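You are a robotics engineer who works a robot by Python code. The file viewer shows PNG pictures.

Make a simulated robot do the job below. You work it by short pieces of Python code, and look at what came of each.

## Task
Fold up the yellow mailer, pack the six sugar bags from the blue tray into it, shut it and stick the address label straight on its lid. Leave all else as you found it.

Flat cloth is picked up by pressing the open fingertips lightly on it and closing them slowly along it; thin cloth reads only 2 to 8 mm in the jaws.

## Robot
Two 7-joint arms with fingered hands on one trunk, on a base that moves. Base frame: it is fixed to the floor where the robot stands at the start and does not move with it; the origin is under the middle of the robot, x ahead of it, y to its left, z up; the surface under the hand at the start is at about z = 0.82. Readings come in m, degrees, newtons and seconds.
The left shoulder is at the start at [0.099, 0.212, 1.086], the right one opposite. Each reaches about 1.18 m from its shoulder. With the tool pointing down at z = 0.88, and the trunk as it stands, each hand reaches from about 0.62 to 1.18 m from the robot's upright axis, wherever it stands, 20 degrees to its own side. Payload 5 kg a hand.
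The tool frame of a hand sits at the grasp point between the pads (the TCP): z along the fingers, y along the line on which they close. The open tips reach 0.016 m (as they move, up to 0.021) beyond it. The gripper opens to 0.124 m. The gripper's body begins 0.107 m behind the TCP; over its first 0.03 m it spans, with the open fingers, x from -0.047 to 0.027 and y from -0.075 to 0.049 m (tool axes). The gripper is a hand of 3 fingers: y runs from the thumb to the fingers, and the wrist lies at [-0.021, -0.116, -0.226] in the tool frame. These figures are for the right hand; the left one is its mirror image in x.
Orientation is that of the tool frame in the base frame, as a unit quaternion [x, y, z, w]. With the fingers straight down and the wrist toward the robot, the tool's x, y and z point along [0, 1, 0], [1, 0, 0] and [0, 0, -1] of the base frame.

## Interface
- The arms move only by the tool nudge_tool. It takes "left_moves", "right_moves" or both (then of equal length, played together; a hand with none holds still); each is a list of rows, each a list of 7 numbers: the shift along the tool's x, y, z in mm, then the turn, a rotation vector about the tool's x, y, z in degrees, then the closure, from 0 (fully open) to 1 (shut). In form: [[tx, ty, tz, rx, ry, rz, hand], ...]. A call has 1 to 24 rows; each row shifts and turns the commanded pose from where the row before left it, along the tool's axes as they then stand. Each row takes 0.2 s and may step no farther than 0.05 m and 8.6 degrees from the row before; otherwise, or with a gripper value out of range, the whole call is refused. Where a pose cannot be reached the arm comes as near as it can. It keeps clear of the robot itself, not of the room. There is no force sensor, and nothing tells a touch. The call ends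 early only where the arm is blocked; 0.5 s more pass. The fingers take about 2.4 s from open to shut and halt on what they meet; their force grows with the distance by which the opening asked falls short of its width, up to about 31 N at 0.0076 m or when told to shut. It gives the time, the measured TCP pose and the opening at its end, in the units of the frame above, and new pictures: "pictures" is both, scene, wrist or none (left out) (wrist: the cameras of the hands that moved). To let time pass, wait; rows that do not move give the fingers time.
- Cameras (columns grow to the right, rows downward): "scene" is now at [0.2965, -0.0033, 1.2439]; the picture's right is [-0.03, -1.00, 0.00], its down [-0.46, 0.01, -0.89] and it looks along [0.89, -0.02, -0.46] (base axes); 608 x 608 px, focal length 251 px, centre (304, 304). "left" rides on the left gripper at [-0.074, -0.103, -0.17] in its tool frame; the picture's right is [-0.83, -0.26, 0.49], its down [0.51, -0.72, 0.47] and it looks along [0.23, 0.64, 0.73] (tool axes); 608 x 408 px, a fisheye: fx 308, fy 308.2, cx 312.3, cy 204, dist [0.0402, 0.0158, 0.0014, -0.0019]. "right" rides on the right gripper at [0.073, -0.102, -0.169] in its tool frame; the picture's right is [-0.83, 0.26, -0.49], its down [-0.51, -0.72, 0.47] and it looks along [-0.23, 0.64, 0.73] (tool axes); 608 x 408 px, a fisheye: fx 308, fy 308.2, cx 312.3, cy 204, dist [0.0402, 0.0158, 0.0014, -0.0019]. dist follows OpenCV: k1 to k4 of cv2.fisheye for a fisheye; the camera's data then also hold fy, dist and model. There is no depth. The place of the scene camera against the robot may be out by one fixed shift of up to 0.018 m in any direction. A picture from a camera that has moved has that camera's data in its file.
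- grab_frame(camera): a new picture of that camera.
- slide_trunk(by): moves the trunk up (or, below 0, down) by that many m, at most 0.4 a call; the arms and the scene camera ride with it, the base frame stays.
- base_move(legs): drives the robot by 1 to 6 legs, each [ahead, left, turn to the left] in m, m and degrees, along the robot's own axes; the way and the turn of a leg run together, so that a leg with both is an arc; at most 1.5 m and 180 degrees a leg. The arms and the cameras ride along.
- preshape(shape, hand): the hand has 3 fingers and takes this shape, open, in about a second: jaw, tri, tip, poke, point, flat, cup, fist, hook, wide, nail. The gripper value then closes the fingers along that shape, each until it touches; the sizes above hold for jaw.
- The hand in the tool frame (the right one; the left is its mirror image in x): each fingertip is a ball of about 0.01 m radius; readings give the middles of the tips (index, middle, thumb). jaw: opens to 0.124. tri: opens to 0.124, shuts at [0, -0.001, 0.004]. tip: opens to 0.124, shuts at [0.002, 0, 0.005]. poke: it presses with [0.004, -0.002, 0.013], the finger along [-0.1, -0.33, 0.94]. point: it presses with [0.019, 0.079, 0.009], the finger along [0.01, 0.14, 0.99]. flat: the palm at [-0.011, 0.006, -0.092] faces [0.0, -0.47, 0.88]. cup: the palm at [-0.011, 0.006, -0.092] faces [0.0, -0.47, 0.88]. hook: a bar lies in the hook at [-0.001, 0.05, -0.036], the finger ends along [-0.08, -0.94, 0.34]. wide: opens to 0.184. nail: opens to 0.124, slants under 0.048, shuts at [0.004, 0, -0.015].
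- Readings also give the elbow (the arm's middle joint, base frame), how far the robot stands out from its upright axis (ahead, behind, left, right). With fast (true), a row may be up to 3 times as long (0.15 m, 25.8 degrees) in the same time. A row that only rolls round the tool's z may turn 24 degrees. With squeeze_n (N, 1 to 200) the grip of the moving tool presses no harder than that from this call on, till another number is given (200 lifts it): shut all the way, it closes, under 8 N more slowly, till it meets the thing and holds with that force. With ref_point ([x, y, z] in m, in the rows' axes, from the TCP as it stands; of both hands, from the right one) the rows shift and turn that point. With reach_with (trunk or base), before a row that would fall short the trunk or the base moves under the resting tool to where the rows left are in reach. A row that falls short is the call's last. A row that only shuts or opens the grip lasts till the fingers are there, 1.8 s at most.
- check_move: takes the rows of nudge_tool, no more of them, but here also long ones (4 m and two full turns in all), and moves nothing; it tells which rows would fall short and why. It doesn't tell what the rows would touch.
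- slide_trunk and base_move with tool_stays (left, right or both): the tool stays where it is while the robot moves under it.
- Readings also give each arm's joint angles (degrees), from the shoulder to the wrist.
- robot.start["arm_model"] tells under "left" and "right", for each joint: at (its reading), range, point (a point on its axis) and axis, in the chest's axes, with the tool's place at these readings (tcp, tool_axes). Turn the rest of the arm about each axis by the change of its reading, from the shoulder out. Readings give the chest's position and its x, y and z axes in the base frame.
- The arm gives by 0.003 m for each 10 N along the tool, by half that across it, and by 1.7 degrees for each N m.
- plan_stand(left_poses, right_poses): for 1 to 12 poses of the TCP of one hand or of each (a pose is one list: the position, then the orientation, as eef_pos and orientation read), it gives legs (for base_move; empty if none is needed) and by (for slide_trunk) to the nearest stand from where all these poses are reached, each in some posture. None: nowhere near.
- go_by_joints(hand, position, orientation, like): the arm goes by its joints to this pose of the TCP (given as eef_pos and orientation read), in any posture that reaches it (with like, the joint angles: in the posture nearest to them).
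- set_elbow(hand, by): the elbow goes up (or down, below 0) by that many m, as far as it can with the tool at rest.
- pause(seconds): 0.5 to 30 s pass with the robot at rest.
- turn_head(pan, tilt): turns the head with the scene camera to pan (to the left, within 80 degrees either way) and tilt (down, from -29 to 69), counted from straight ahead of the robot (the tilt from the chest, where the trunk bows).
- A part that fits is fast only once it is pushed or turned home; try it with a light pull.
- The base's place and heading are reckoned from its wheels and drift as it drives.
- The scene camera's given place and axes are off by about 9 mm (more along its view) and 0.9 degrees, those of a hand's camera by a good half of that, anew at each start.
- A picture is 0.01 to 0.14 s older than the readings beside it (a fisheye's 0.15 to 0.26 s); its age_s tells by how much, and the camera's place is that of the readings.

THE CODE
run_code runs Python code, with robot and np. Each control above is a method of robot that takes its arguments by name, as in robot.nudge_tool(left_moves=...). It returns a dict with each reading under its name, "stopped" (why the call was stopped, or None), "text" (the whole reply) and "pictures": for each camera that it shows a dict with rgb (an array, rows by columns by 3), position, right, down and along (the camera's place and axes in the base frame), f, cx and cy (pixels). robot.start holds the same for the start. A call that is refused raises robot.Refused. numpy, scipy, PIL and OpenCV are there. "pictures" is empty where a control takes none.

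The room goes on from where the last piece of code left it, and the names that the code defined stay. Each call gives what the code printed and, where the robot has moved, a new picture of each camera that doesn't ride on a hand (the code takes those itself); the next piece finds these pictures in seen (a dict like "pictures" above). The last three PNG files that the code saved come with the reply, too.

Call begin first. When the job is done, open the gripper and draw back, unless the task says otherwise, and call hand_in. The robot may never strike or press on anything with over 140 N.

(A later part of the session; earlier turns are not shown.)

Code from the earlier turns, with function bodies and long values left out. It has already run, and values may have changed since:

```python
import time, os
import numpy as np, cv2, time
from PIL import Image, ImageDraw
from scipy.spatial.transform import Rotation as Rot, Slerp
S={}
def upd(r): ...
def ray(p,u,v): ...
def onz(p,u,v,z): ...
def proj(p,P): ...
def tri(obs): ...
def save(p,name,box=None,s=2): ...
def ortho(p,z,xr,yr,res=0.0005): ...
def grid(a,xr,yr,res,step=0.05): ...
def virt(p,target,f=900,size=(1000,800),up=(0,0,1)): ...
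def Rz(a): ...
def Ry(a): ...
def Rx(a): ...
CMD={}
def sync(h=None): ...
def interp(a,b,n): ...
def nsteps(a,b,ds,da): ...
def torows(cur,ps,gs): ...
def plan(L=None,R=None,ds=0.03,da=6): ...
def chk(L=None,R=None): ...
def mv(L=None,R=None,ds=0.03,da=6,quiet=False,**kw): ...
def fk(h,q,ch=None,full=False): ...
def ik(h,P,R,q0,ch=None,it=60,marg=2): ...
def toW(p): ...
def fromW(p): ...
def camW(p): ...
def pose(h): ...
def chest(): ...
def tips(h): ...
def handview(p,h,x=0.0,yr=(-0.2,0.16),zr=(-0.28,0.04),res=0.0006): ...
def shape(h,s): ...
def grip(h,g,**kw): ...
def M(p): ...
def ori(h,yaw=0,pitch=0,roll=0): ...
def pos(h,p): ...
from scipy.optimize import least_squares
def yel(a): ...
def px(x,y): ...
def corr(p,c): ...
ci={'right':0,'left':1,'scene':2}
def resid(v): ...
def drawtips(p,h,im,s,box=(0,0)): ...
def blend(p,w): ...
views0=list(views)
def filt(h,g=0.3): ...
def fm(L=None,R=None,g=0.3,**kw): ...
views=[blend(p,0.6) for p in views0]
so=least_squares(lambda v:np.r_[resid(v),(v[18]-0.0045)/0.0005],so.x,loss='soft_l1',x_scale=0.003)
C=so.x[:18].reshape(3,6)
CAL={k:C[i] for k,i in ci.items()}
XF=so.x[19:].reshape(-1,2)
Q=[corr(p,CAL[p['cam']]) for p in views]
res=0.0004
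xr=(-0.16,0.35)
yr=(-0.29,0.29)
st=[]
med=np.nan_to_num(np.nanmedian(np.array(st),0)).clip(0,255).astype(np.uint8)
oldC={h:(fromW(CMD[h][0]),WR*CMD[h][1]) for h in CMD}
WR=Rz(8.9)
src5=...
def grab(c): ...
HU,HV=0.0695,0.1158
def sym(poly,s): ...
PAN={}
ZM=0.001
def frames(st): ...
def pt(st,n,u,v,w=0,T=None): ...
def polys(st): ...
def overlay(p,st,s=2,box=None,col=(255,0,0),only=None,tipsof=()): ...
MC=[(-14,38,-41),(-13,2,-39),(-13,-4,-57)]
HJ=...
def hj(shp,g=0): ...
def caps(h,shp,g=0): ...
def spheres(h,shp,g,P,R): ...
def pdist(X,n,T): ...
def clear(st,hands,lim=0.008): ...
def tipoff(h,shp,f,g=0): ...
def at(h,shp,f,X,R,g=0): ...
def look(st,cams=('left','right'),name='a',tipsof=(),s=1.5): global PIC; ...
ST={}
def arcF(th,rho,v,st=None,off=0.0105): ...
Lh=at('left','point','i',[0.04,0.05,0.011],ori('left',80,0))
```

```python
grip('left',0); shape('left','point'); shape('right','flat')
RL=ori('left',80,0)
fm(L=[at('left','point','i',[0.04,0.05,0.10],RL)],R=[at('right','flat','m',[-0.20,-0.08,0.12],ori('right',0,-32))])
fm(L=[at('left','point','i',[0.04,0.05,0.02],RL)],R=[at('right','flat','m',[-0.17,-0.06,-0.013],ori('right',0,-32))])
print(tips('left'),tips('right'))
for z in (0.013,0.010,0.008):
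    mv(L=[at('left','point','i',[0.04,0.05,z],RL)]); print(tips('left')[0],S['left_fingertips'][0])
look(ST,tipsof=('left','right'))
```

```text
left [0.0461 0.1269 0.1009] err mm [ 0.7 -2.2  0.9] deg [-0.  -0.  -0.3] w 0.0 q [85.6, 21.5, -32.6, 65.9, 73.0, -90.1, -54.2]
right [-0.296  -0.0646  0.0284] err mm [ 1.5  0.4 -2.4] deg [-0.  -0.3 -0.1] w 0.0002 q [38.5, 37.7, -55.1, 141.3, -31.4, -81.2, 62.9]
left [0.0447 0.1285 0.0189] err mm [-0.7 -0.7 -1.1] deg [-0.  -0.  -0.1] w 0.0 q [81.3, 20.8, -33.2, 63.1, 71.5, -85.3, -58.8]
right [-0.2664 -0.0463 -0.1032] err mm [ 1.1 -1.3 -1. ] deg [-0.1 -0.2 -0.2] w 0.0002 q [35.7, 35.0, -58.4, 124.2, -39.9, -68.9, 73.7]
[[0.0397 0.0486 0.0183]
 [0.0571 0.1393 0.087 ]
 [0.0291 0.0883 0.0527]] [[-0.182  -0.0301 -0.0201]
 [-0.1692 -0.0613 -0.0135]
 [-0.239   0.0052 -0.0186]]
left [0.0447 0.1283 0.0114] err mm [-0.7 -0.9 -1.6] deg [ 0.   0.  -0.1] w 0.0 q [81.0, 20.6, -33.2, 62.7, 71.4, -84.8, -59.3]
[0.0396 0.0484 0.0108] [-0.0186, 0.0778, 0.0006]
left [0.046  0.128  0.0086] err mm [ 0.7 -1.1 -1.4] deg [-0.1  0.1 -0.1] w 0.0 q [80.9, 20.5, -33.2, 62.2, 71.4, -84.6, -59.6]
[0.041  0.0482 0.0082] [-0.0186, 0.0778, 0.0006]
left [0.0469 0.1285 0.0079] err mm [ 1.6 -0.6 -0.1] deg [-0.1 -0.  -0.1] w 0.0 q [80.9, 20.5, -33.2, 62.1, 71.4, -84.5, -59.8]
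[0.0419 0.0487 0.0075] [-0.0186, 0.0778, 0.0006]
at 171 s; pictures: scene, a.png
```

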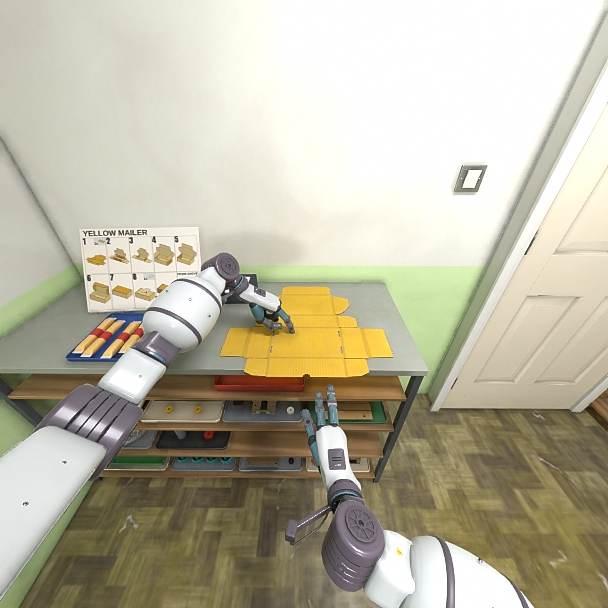

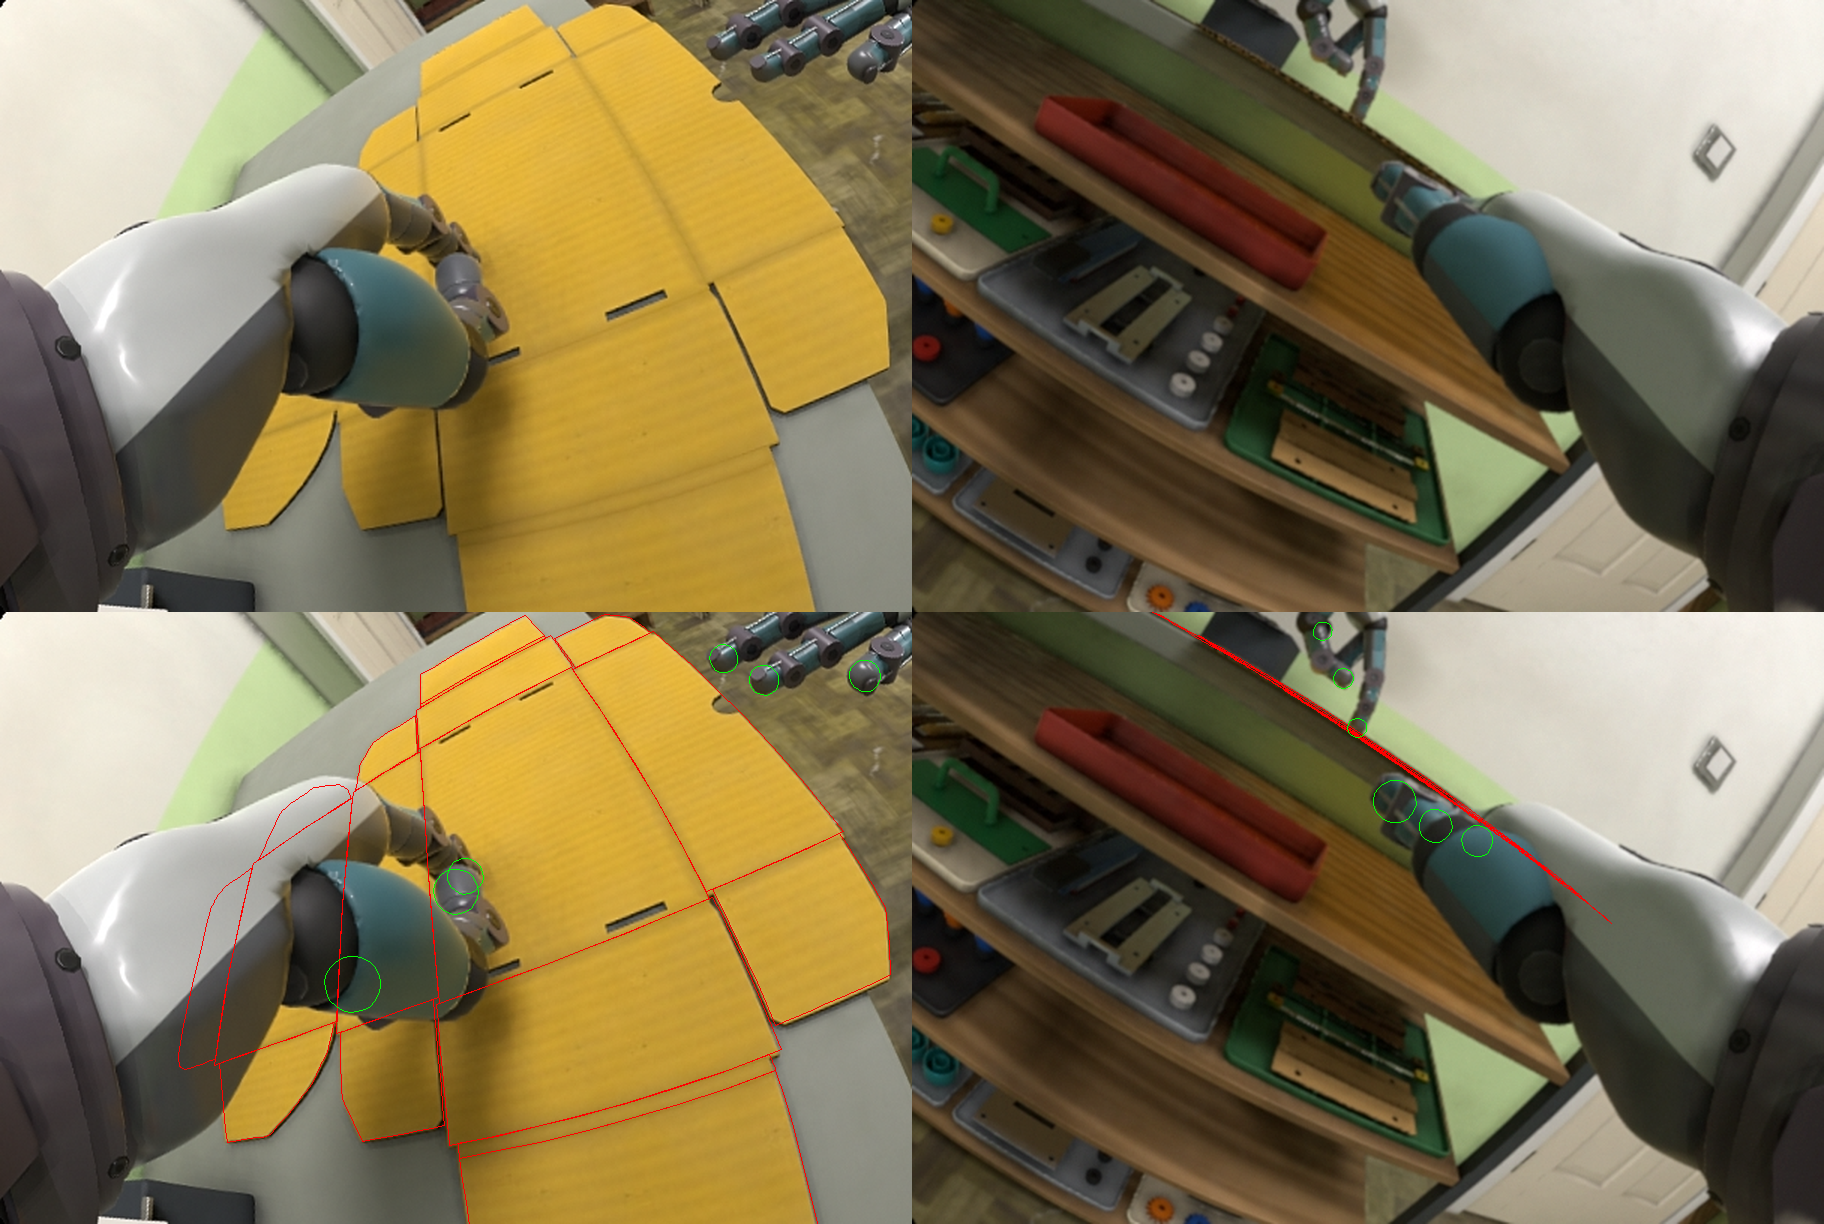

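```python
for z in (0.0065,0.005):
    mv(L=[at('left','point','i',[0.04,0.05,z],RL)]); print(tips('left')[0],S['left_fingertips'][0])
def RF(th,pit,rho,off=0.0105): return at('right','flat','m',arcF(th,rho,-0.06,off=off),ori('right',0,pit))
mv(R=[RF(0,-32,.061,0.014)],ds=0.01)
mv(R=[RF(10,-32,.060),RF(20,-32,.06),RF(32,-30,.058),RF(45,-28,.057)],ds=0.008,da=3)
ST['F']=45
look(ST,tipsof=('right',))
```

```text
left [0.0467 0.1283 0.0077] err mm [ 1.4 -0.8  1.2] deg [-0.3 -0.   0.1] w 0.0 q [80.7, 20.5, -33.0, 62.1, 71.6, -84.4, -60.0]
[0.042  0.0485 0.0076] [-0.0186, 0.0778, 0.0006]
left [0.0466 0.128  0.0073] err mm [ 1.3 -1.1  2.3] deg [-0.5 -0.1  0.1] w 0.1191 q [80.7, 20.5, -33.0, 62.0, 71.6, -84.3, -60.0]
[0.0421 0.0477 0.0088] [-0.0186, 0.0783, -0.0009]
right [-0.2275 -0.0458 -0.1043] err mm [ 0.6 -0.8 -2.1] deg [ 0.  -0.1 -0.2] w 0.0002 q [39.1, 33.7, -57.2, 120.7, -36.4, -67.1, 72.9]
right [-0.2223 -0.0435 -0.0488] err mm [-1.6  1.5 -0.5] deg [ 0.1 -0.4 -0.2] w 0.0002 q [42.9, 33.3, -54.9, 126.4, -25.9, -73.8, 65.5]
at 175 s; pictures: scene, a.png
```

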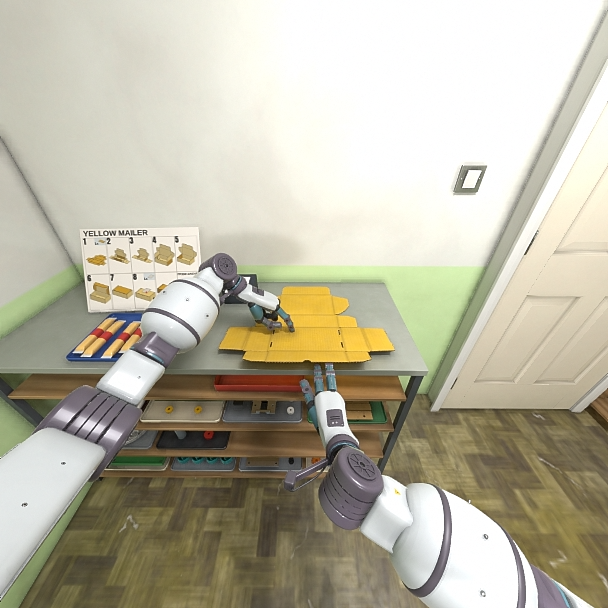

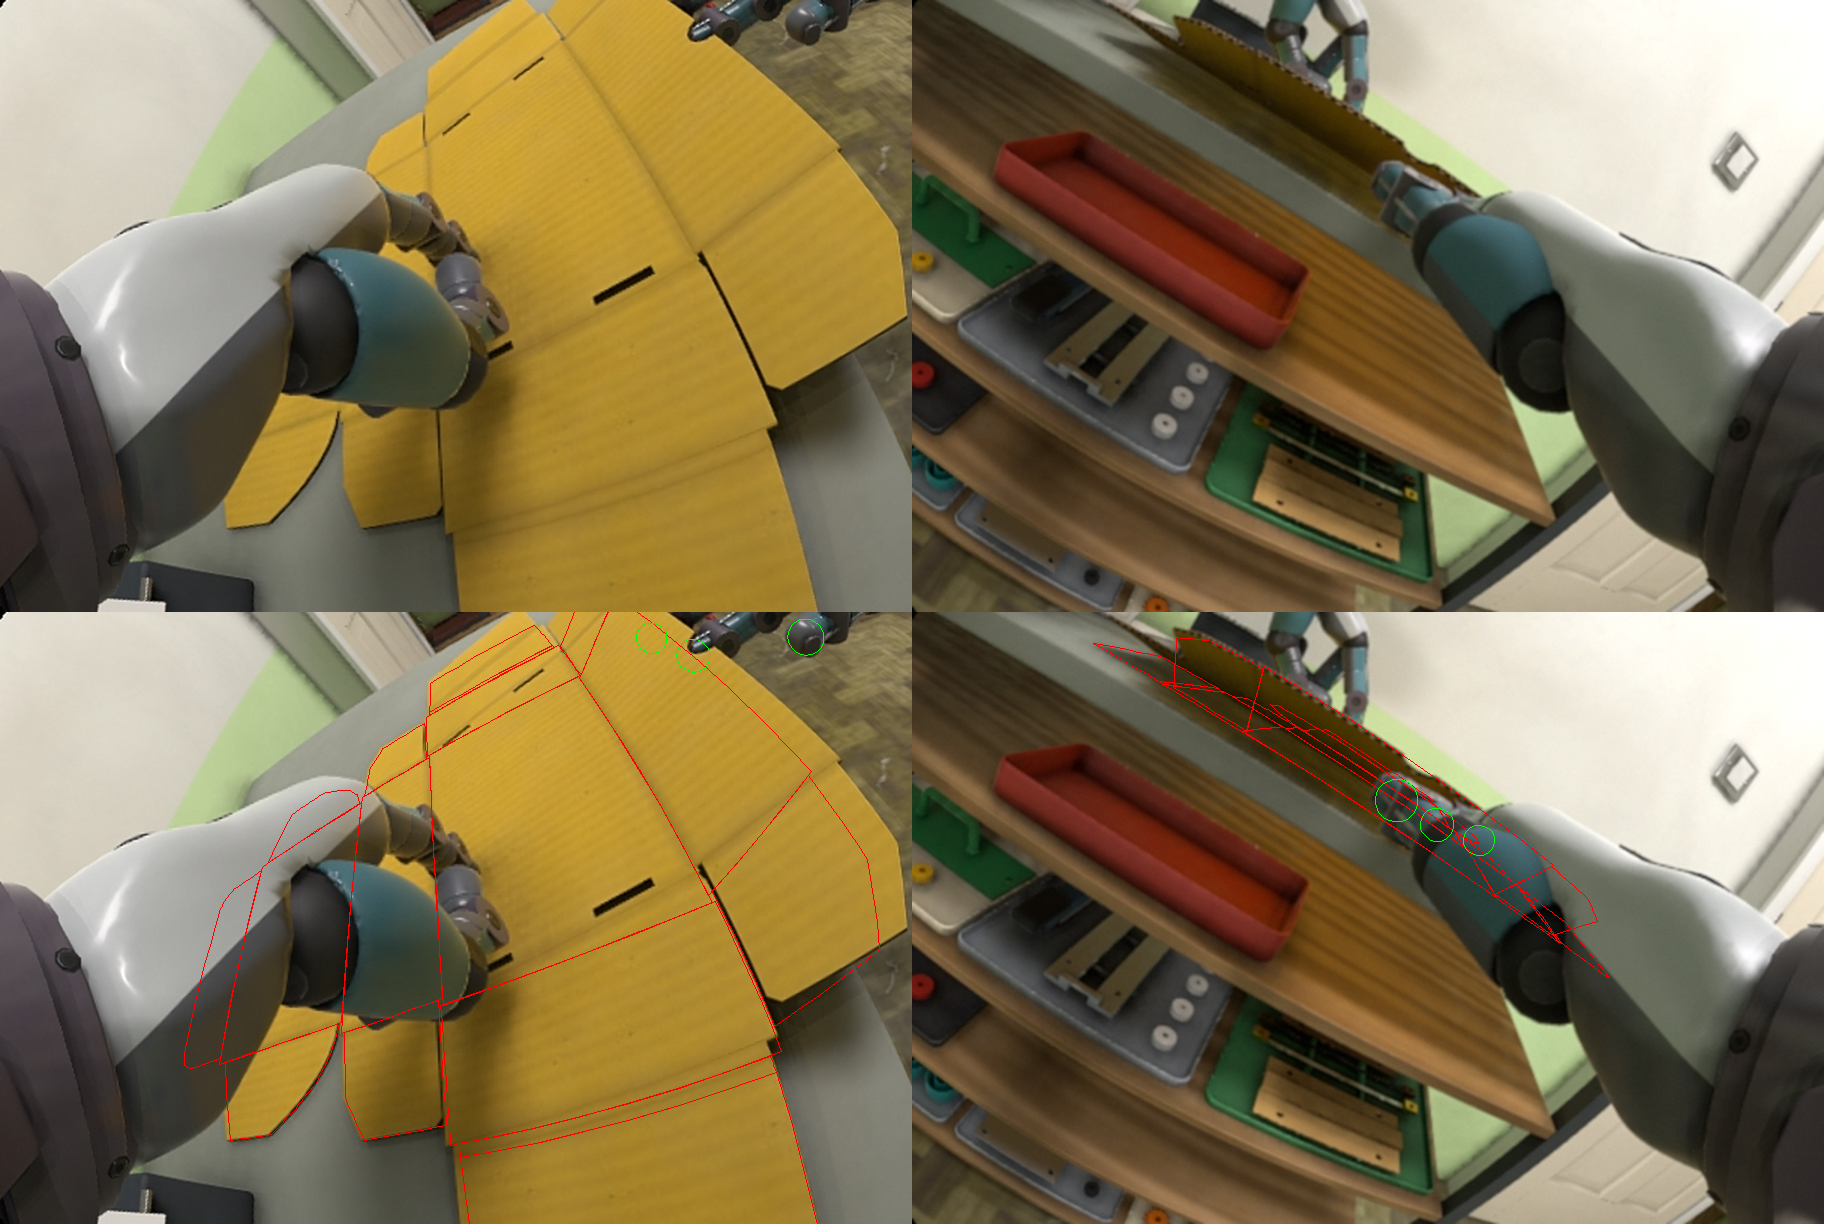

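```python
src6=r'''
def fit(st,keys,pts,s=1.5,pics=None,prior=None):
    # pts: (cam, panel, u, v, px, py) in the shown picture's scale
    pics=pics or PIC; sc=np.array([0.001 if k in 'xyz' else 1. for k in keys])
    def f(v):
        t=dict(st); t.update(zip(keys,v*sc)); T=frames(t)
        e=[proj(pics[c],pt(t,n,u,w,0,T))-(np.array([a,b])/s-0.5) for c,n,u,w,a,b in pts]
        return np.r_[np.concatenate(e),(v-v0)*0.01]
    v0=np.array([st.get(k,0) for k in keys])/sc
    so=least_squares(f,v0); t=dict(st); t.update({k:round(float(x),4 if k in 'xyz' else 1) for k,x in zip(keys,so.x*sc)})
    print({k:t[k] for k in keys},'res',np.round(so.fun[:2*len(pts)],1)); return t
'''
exec(src6); open('/workdir/h6.py','w').write(src6)
t=fit(ST,['x','y','z','pit','F','Fel'],[('left','base',-HU,.114,700,255),('left','Fel',-.0725,.1775,770,390),('left','F',-.1398,.112,838,148),('left','base',HU,.114,442,393),('left','Ol',-.071,.187,776,425),('left','base',-.0365,.1093,624,285),('left','base',-.0365,-.1093,528,68),('left','base',.0365,-.1093,456,124),('left','Fel',-.1225,.1775,907,316)])
print(tips('left'),S['left_fingertips'])
```

```text
{'x': 0.0022, 'y': -0.0003, 'z': 0.0125, 'pit': 10.8, 'F': 8.7, 'Fel': 1.4} res [-2.6  0.8 -0.4  2.4  1.3  0.1 -0.  -1.7  1.1 -1.5 -0.7  0.7  0.7  0.2  1.2  0.1  0.3 -1.1]
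[[0.0437 0.0485 0.0139]
 [0.0597 0.1419 0.0787]
 [0.0323 0.0895 0.0459]] [[-0.0183, 0.0782, -0.0005], [0.0141, -0.0086, -0.0681], [-0.0222, 0.0369, -0.0338]]
at 175 s; pictures: none, as the robot has not moved
```

```python
mv(R=[RF(32,-30,.058),RF(20,-32,.06),RF(10,-32,.060),RF(0,-32,.061,0.014)],ds=0.008,da=3)
mv(L=[at('left','point','i',[0.04,0.05,0.025],RL),at('left','point','i',[-0.042,0.02,0.025],RL)])
mv(L=[at('left','point','i',[-0.042,0.02,0.003],RL)],ds=0.006); print(tips('left')[0])
mv(R=[RF(10,-32,.060),RF(20,-32,.06),RF(32,-30,.058),RF(45,-28,.057)],ds=0.008,da=3); print(tips('left')[0],tips('right')[1])
look(ST,tipsof=('right',))
```

```text
right [-0.228  -0.0454 -0.1035] err mm [ 0.  -0.4 -1.3] deg [ 0.  -0.2  0.1] w 0.0002 q [39.2, 33.8, -57.4, 120.9, -36.4, -67.1, 72.8]
left [-0.0342  0.0987  0.0257] err mm [ 2.5 -0.4  0.7] deg [ 0.2 -0.2 -0. ] w 0.119 q [73.5, 25.2, -33.4, 82.4, 71.1, -85.6, -47.5]
left [-0.0357  0.1001  0.0065] err mm [1.  1.  3.5] deg [-0.9 -0.1  0.1] w 0.119 q [72.2, 25.0, -33.1, 81.4, 71.4, -84.1, -49.1]
[-0.0406  0.0196  0.009 ]
right [-0.2212 -0.0447 -0.0507] err mm [-0.5  0.3 -2.4] deg [ 0.4  0.4 -0.2] w 0.0002 q [43.1, 33.5, -54.8, 126.3, -25.0, -73.9, 65.4]
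[-0.0396  0.0176  0.0101] [-0.1164 -0.0616  0.0296]
at 183 s; pictures: scene, a.png
```

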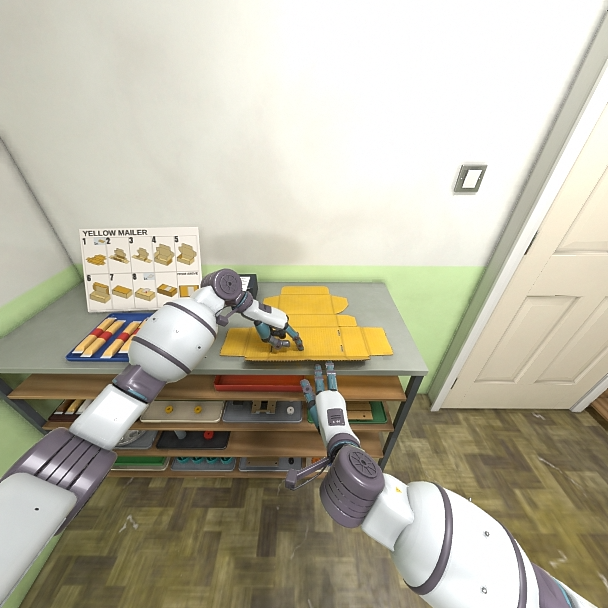

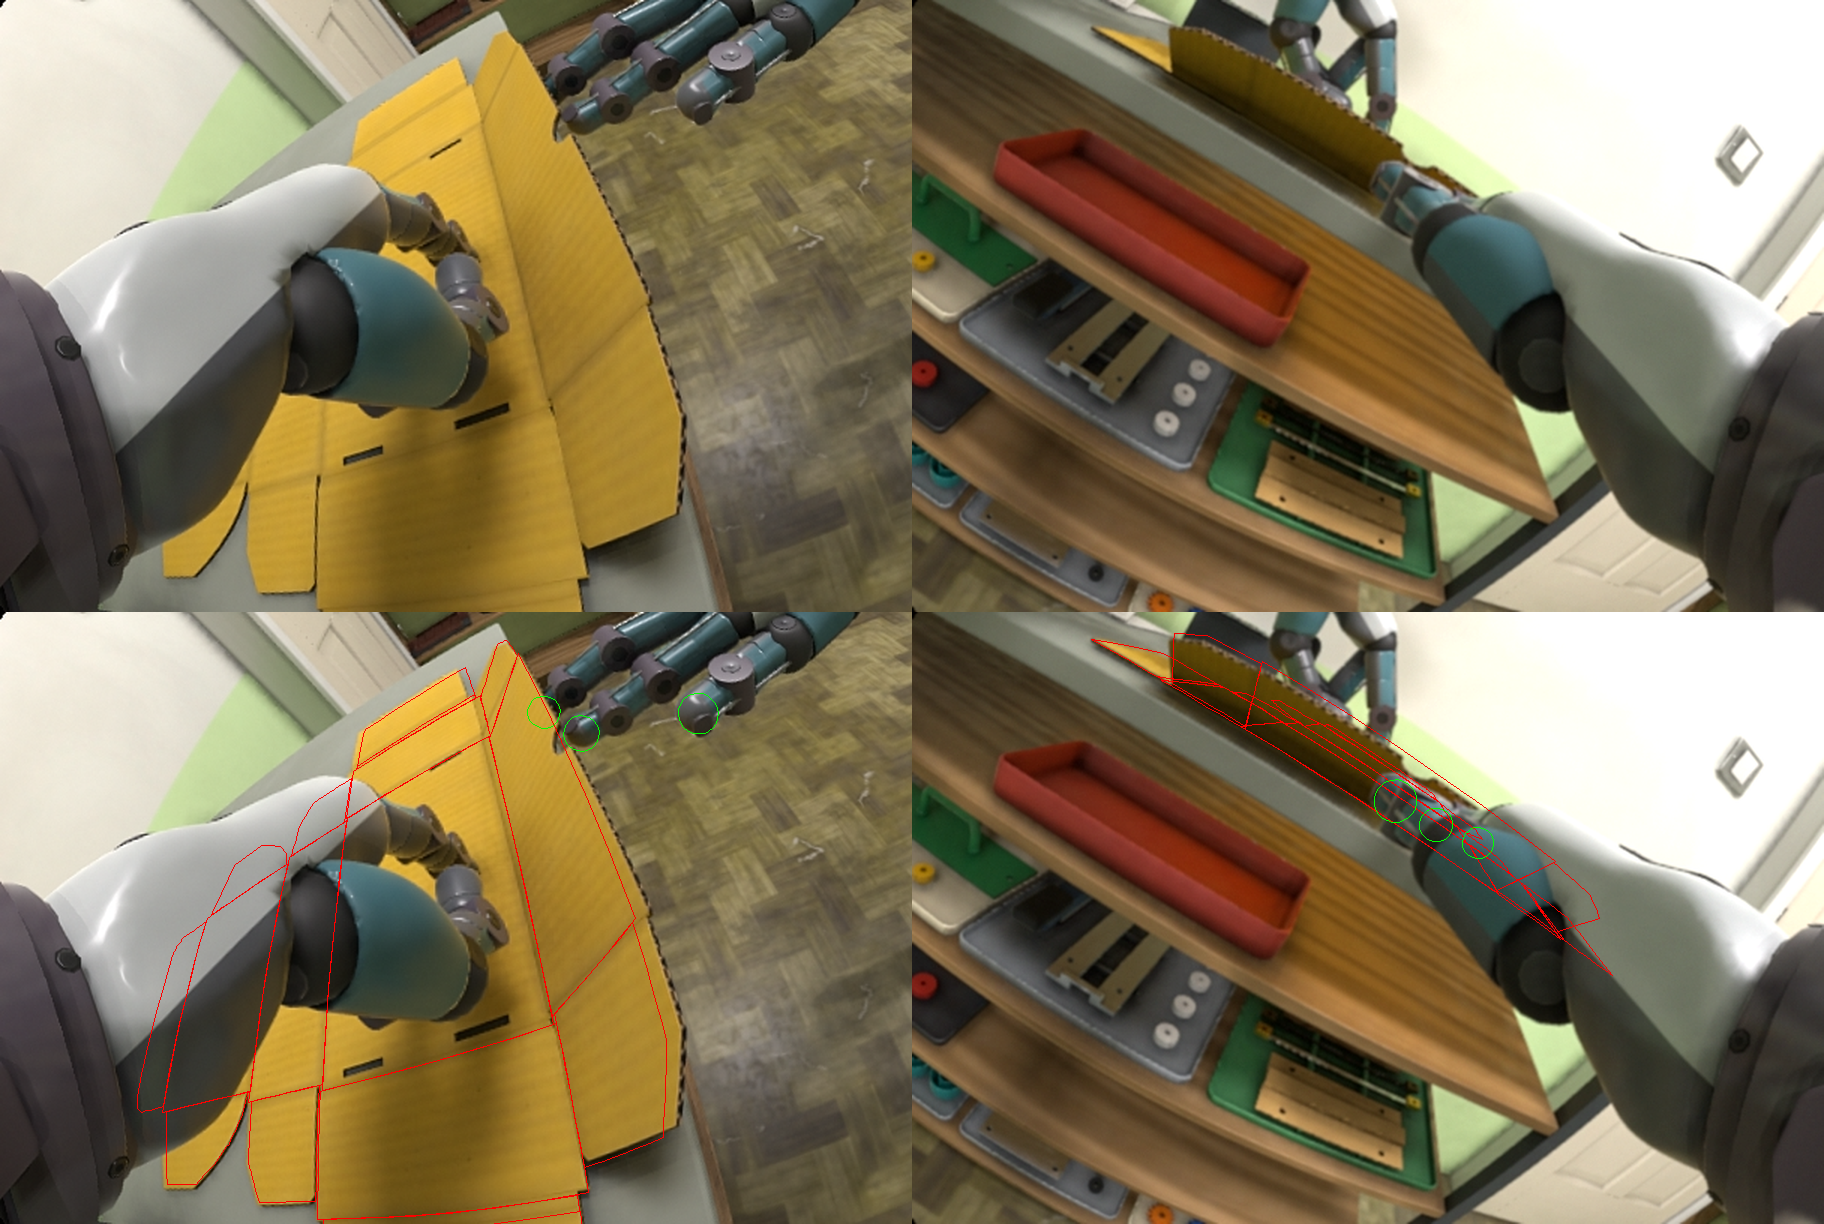

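```python
print(clear(dict(F=88),{'left':('point',0,*CMD['left']),'right':('flat',0,*RF(88,-15,.052))}))
mv(R=[RF(58,-25,.056),RF(70,-22,.055),RF(85,-15,.053)],ds=0.008,da=3); print(tips('left')[0],tips('right')[1])
ST['F']=80; look(ST,cams=('left',),name='a'); PA=PIC
mv(R=[RF(70,-22,.055),RF(45,-28,.057),RF(20,-32,.06)],ds=0.008,da=3)
ST['F']=45; look(ST,cams=('left',),name='b')
Image.fromarray(np.hstack([np.array(Image.open('a.png')),np.array(Image.open('b.png'))])).save('c.png'); os.remove('a.png'); os.remove('b.png')
```

```text
['l.i3-base -8', 'l.t2-F 2', 'l.t1-Fel 3', 'l.i3-table -7', 'r.m3-F -0']
right [-0.2063 -0.0435 -0.005 ] err mm [-2.4  1.5 -1.1] deg [ 0.2 -0.1 -0.2] w 0.0002 q [51.3, 30.5, -49.8, 127.5, -4.1, -86.5, 56.2]
[-0.0391  0.0195  0.0072] [-0.0859 -0.0591  0.0591]
right [-0.2275 -0.0452 -0.0799] err mm [-0.5 -0.2 -2.3] deg [ 0.  -0.4  0.1] w 0.0002 q [39.7, 33.8, -56.3, 123.4, -34.6, -68.7, 70.3]
at 187 s; pictures: scene, c.png
```

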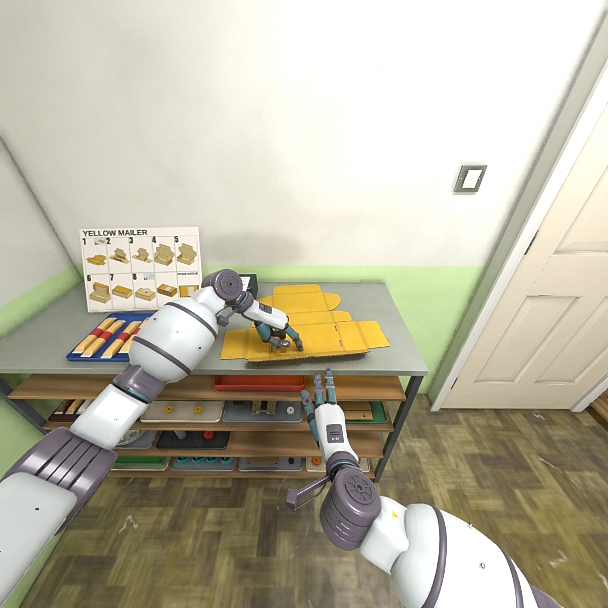

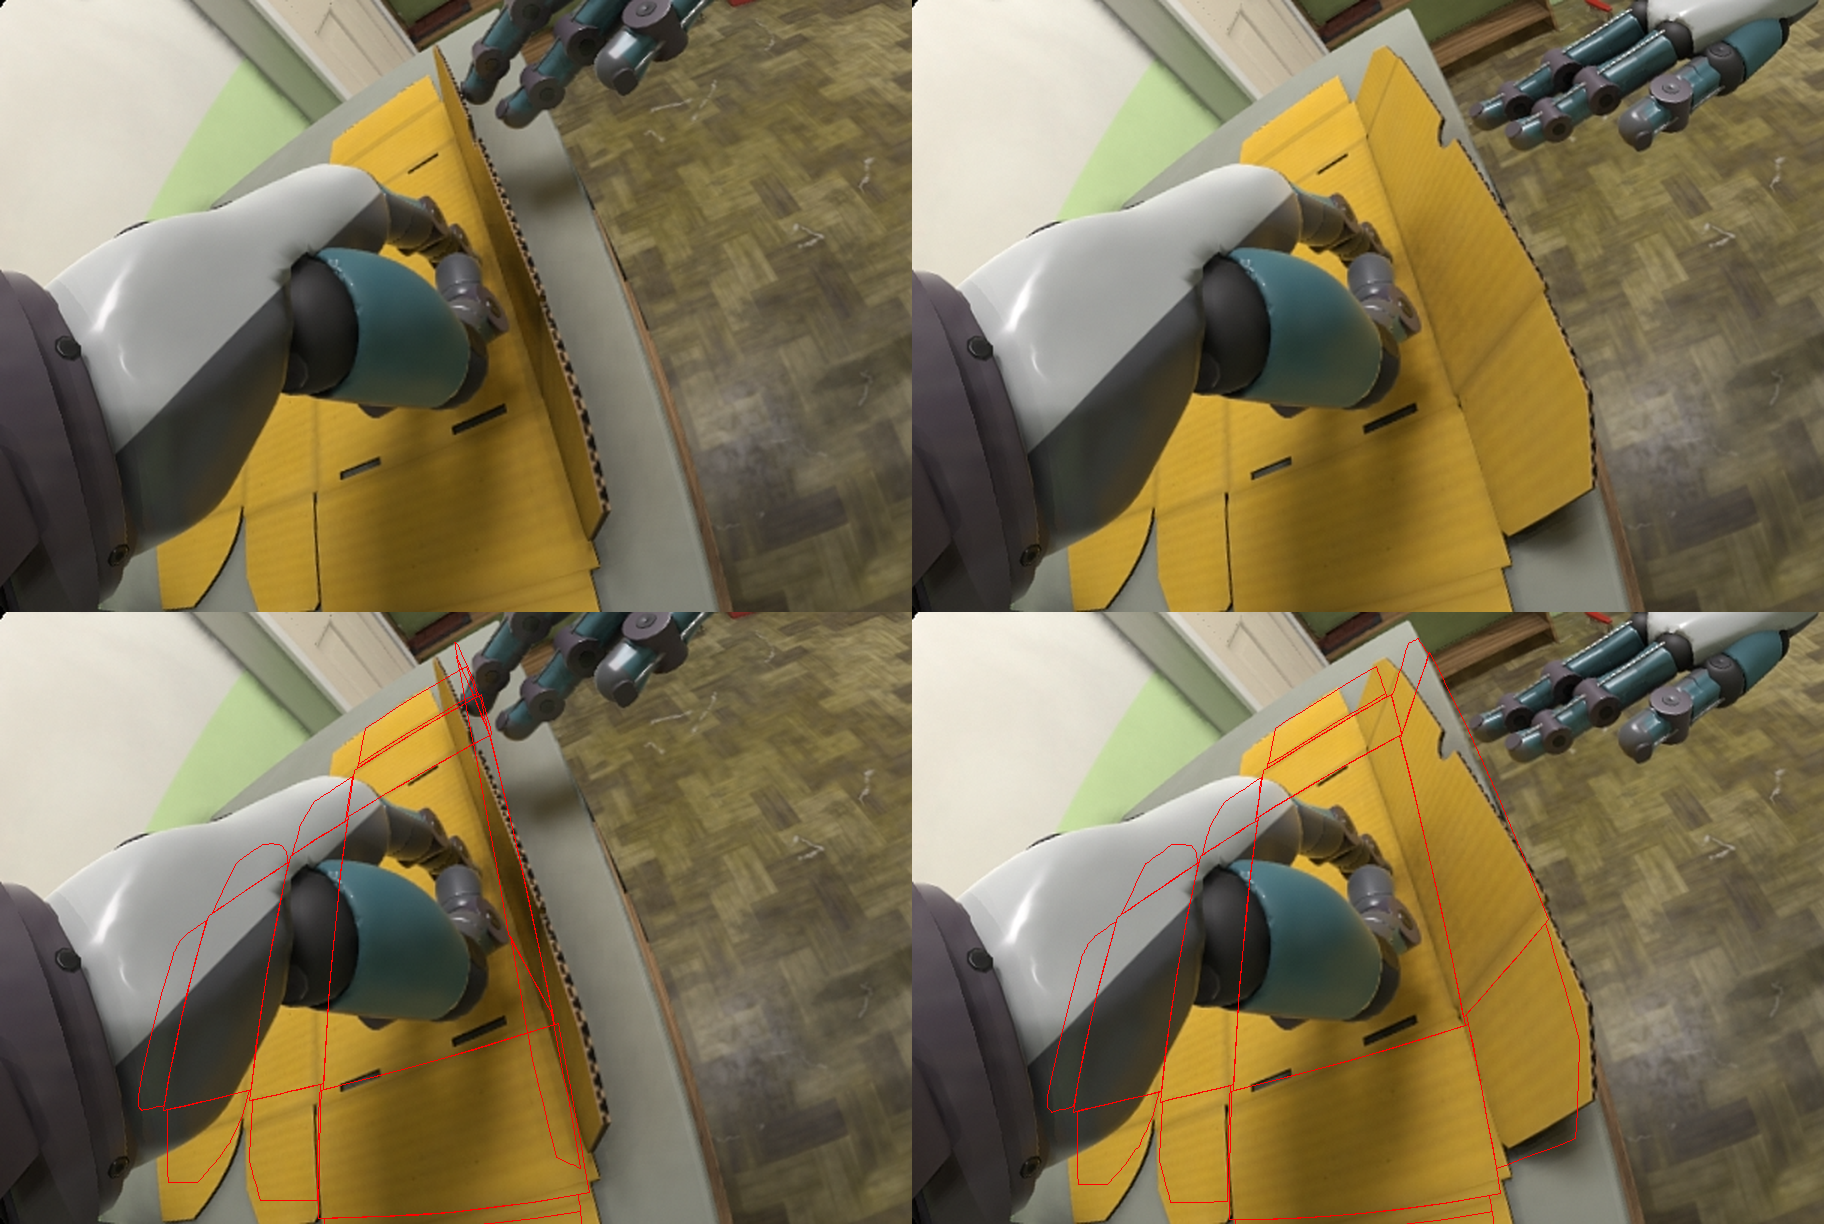

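```python
t1=fit(dict(F=80),['x','y','yaw','F'],[('left','base',-.0365,.1093,479,419),('left','base',.0365,.1093,360,468),('left','base',-.0365,-.1093,423,163),('left','Ol',-.071,.187,599,567),('left','Fel',-.1225,.1775,606,510),('left','Fel',-.0725,.1775,592,540),('left','Fer',-.1225,-.1775,437,46),('left','Ir',-.0635,-.2628,428,76)],pics=PA)
o=912
t2=fit(dict(F=45),['x','y','yaw','F'],[('left','base',-.0365,.1093,1390-o,419),('left','base',.0365,.1093,1271-o,468),('left','base',-.0365,-.1093,1333-o,163),('left','Ol',-.071,.187,1510-o,566),('left','Fel',-.1225,.1775,1594-o,488),('left','Fel',-.0725,.1775,1506-o,536),('left','F',-.1398,.112,1546-o,286),('left','Fer',-.1225,-.1775,1374-o,52),('left','Ir',-.0635,-.2628,1338-o,77)])
print(pt(t2,'Wl',.247,.166),pt(t2,'Wl',.2,.166),pt(t2,'T',.3426,-.082))
p=grab('scene'); overlay(p,t2,5,(190,260,420,390)).save('a.png')
```

```text
{'x': 0.0149, 'y': 0.0035, 'yaw': 6.2, 'F': 67.0} res [ 0.5  0.9  1.6  0.4  0.9  0.9  0.1 -1.7  0.4 -0.1 -1.8  0.5 -0.4  2.3  1.3 -0.8]
{'x': 0.0155, 'y': 0.0031, 'yaw': 6.5, 'F': 38.8} res [ 0.1  0.6  1.2  0.8 -0.   1.4  0.7 -2.2 -0.3 -0.8 -1.   1.5 -0.3  0.8  0.9 -0.4  0.1 -0.7]
[0.2421 0.196  0.001 ] [0.1954 0.1907 0.001 ] [ 0.3652 -0.0396  0.001 ]
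at 187 s; pictures: a.png
```

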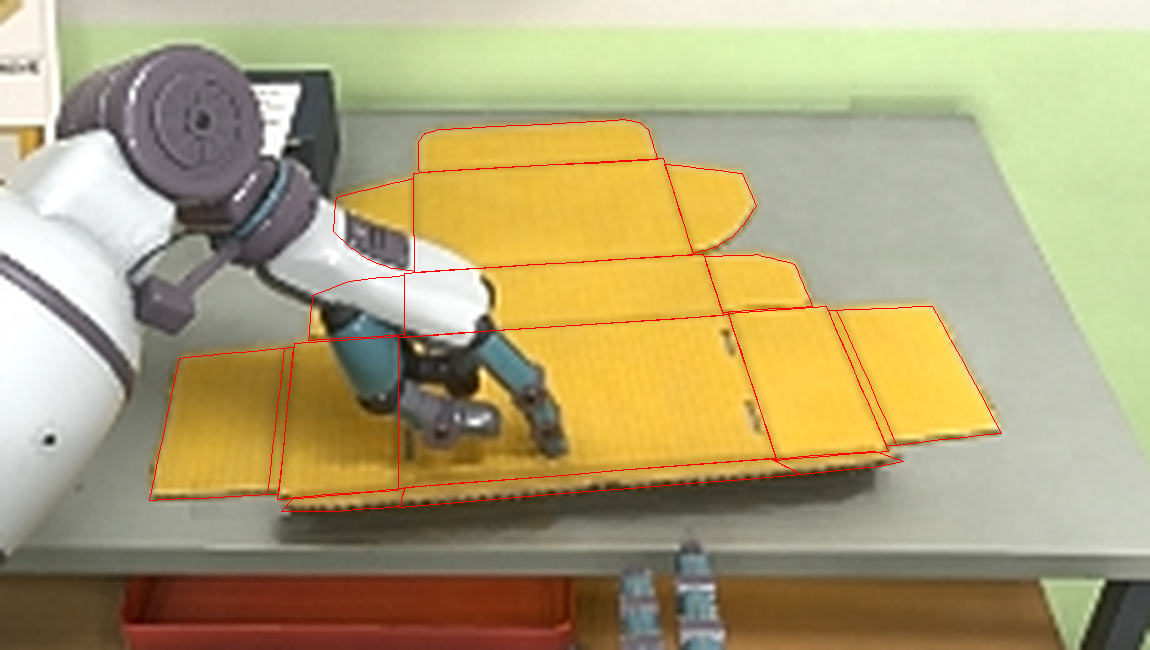

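```python
ST=t2
def B(st,P,R=None):
    r=Rz(st.get('yaw',0)); X=r.apply(np.array(P,float))+[st.get('x',0),st.get('y',0),0]
    return X if R is None else (X,r*R)
fm(R=[at('right','flat','m',[-0.17,-0.02,0.03],ori('right',0,-30))])
mv(L=[at('left','point','i',[-0.042,0.02,0.03],RL),at('left','point','i',[-0.0,0.0,0.09],RL)])
shape('left','jaw')
RH=ori('left',90,0)
fm(L=[B(ST,[0.005,0.0,0.04],RH)])
for z in (0.022,0.018,0.015,0.012):
    mv(L=[B(ST,[0.005,0.0,z],RH)],ds=0.008); print(tips('left')[:,2])
mv(L=[([0.003,0.0,0.012],RH)],ds=0.004,da=1.5)
ST.update(x=-0.002,y=0,yaw=0)
look(ST,cams=('left','scene'))
```

```text
right [-0.2704 -0.0034 -0.0581] err mm [ 0.2  1.6 -2.3] deg [ 0.2 -0.4  0.2] w 0.0002 q [39.0, 30.0, -59.4, 128.0, -35.8, -76.2, 66.5]
left [0.0068 0.079  0.09  ] err mm [ 1.4 -0.1  0. ] deg [ 0.1 -0.1 -0. ] w 0.119 q [81.6, 21.3, -33.7, 75.5, 71.6, -89.0, -47.0]
left [0.0201 0.0055 0.0389] err mm [-0.4  1.8 -1.1] deg [ 0.2 -0.2  0. ] w 0.1191 q [82.1, 14.3, -37.2, 67.5, 68.8, -84.7, -51.7]
left [0.0224 0.0032 0.0217] err mm [ 2.  -0.5 -0.3] deg [ 0.1 -0.2  0. ] w 0.1191 q [81.3, 14.0, -37.3, 66.6, 68.5, -83.6, -52.8]
[0.016  0.0167 0.02  ]
left [0.0215 0.0037 0.0177] err mm [ 1.   0.1 -0.3] deg [ 0.1 -0.2  0. ] w 0.1191 q [81.1, 14.0, -37.4, 66.4, 68.4, -83.3, -53.1]
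[0.012  0.0127 0.016 ]
left [0.0209 0.0035 0.0166] err mm [ 0.4 -0.1  1.6] deg [-0.  -0.5 -0.1] w 0.1191 q [81.0, 13.9, -37.4, 66.3, 68.4, -83.1, -53.2]
[0.011  0.0118 0.0147]
left [0.0212 0.0026 0.0151] err mm [ 0.8 -1.1  3.1] deg [-0.5 -0.7  0.1] w 0.119 q [80.7, 14.0, -37.1, 66.4, 68.5, -82.8, -53.5]
[0.01   0.011  0.0126]
left [ 0.0068 -0.0024  0.0146] err mm [ 3.8 -2.4  2.6] deg [-1.1 -0.5  0.6] w 0.1191 q [80.4, 14.0, -37.4, 67.0, 71.0, -85.3, -57.9]
at 196 s; pictures: scene, a.png
```

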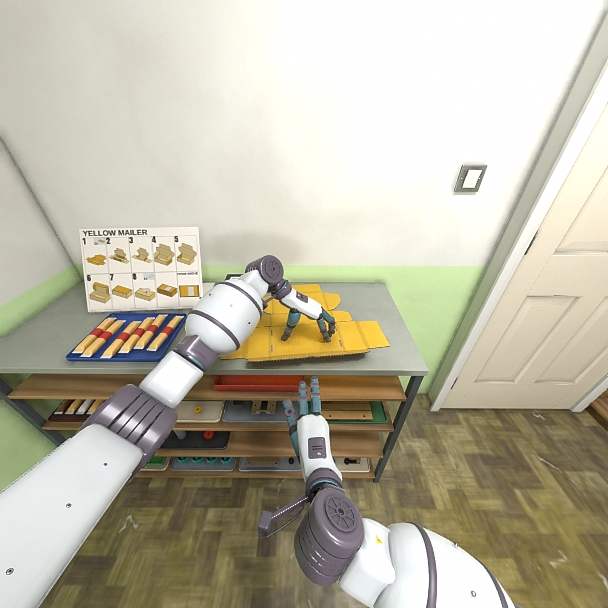

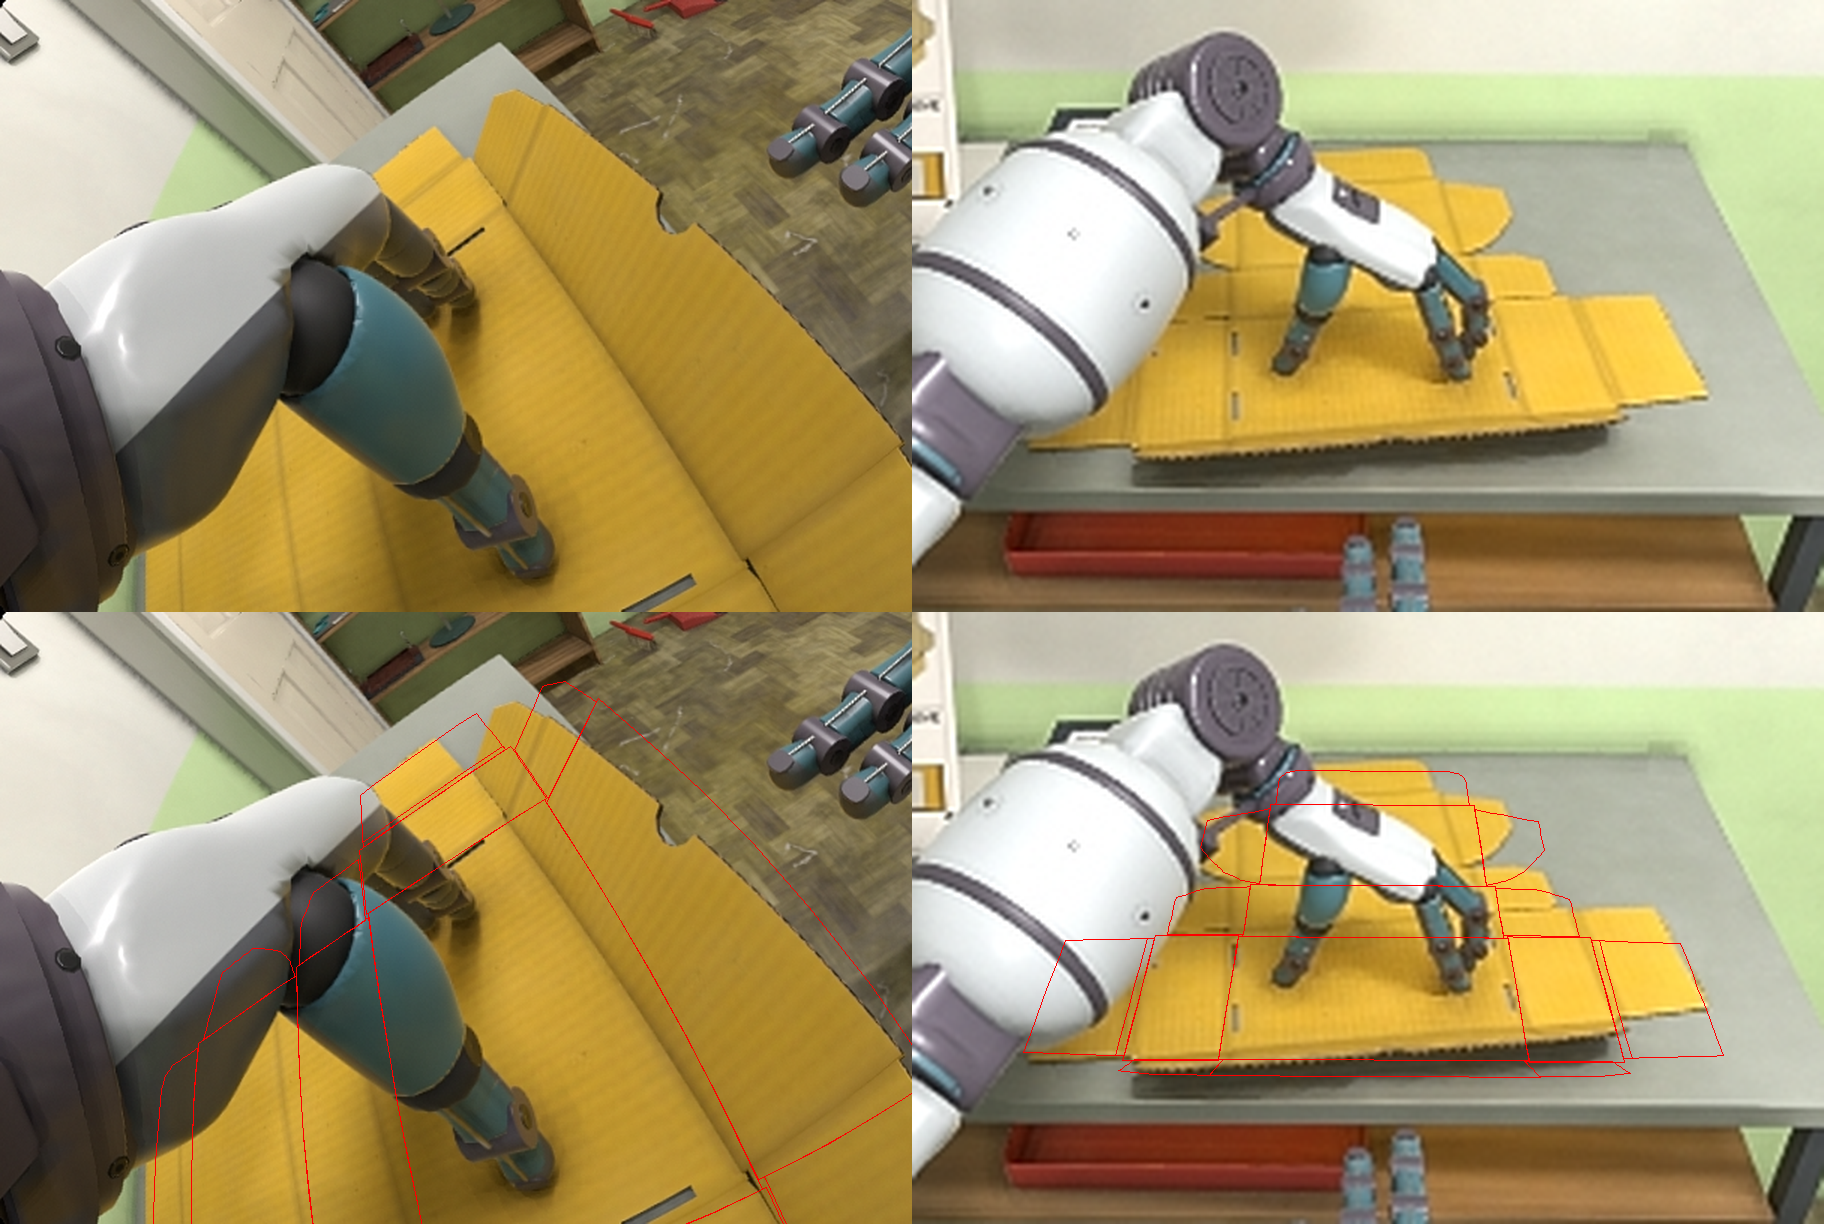

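```python
print(S['left_fingertips'],tips('left'))
ST.update(t2)
t=fit(ST,['x','y','yaw','F'],[('left','base',-.0365,-.1093,466,240),('left','base',-.051,.1093,692,580),('left','Ir',-.0635,-.2628,436,128),('left','Fer',-.1225,-.1775,497,93),('left','F',-.1398,.112,903,445),('left','F',-.1398,0,678,207)])
```

```text
[[-0.0078, 0.0656, 0.0056], [0.0168, 0.072, 0.005], [0.0004, -0.0717, 0.0018]] [[-0.0003 -0.0681  0.0102]
 [ 0.0244 -0.0743  0.0111]
 [ 0.0064  0.0693  0.0115]]
{'x': 0.0126, 'y': 0.002, 'yaw': 5.5, 'F': 40.1} res [ 1.4  1.8  0.9  0.   0.8 -1.4  0.2  1.4 -1.4 -0.6  0.   0.6]
at 196 s; pictures: none, as the robot has not moved
```

```python
ST=t
mv(L=[(CMD['left'][0]+[0,0,0.012],None)])
mv(L=[B(ST,[0.008,0.0,0.024],ori('left',90,-1.5))])
mv(L=[B(ST,[0.008,0.0,0.009],ori('left',90,-1.5))],ds=0.005); print(tips('left')[:,2])
def RF(th,pit,rho,off=0.008,v=-0.025): return at('right','flat','m',arcF(th,rho,v,off=off),Rz(ST['yaw'])*ori('right',0,pit))
sched=[(35,-30,.058,0.014),(50,-27,.057),(65,-23,.056),(80,-18,.056),(95,-13,.055),(110,-8,.055),(125,-3,.055)]
for s_ in sched: print(s_,clear(dict(ST,F=s_[0]),{'left':('jaw',0,*CMD['left']),'right':('flat',0,*RF(*s_))}))
mv(R=[RF(*sched[0])],ds=0.02)
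mv(R=[RF(*s_) for s_ in sched[1:5]],ds=0.008,da=3)
ST['F']=95; look(ST,cams=('left','scene'),tipsof=('right',))
```

```text
left [ 0.004  -0.0013  0.0224] err mm [ 1.  -1.3 -1.6] deg [-0.2 -0.1  0.2] w 0.1191 q [81.0, 14.0, -37.7, 67.5, 70.8, -86.5, -57.1]
left [0.0236 0.0023 0.0226] err mm [ 3.1 -0.5 -1.4] deg [ 0.1 -0.   0.2] w 0.1191 q [81.3, 13.7, -36.5, 65.6, 69.7, -83.9, -54.6]
left [0.0214 0.003  0.0129] err mm [0.8 0.3 3.9] deg [-0.4 -0.3 -0. ] w 0.1191 q [80.6, 13.6, -36.4, 65.3, 69.6, -82.9, -55.5]
[0.0094 0.0098 0.0088]
(35, -30, 0.058, 0.014) ['l.t3-base -7', 'l.t3-table -5', 'r.m3-F 4']
(50, -27, 0.057) ['l.t3-base -7', 'l.t3-table -5', 'r.m3-F -2']
(65, -23, 0.056) ['l.t3-base -7', 'l.t3-table -5', 'r.m3-F -3']
(80, -18, 0.056) ['l.t3-base -7', 'l.t3-table -5', 'r.m3-F -3']
(95, -13, 0.055) ['l.t3-base -7', 'l.t3-table -5', 'r.m3-F -3']
(110, -8, 0.055) ['l.t3-base -7', 'l.t3-table -5', 'r.m3-F -3']
(125, -3, 0.055) ['l.t3-base -7', 'l.t3-table -5', 'r.m3-F -2', 'HANDS i1-m3 28']
right [-0.2107 -0.029  -0.0632] err mm [ 0.4  0.5 -0.2] deg [0.1 0.1 0.3] w 0.0002 q [43.8, 34.5, -56.2, 123.6, -25.7, -65.9, 65.7]
right [-0.181  -0.0258  0.0031] err mm [-1.5  0.8 -0.8] deg [-0.1 -0.2  0.1] w 0.0002 q [57.1, 30.7, -51.3, 124.4, 3.8, -83.9, 53.2]
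at 203 s; pictures: scene, a.png
```

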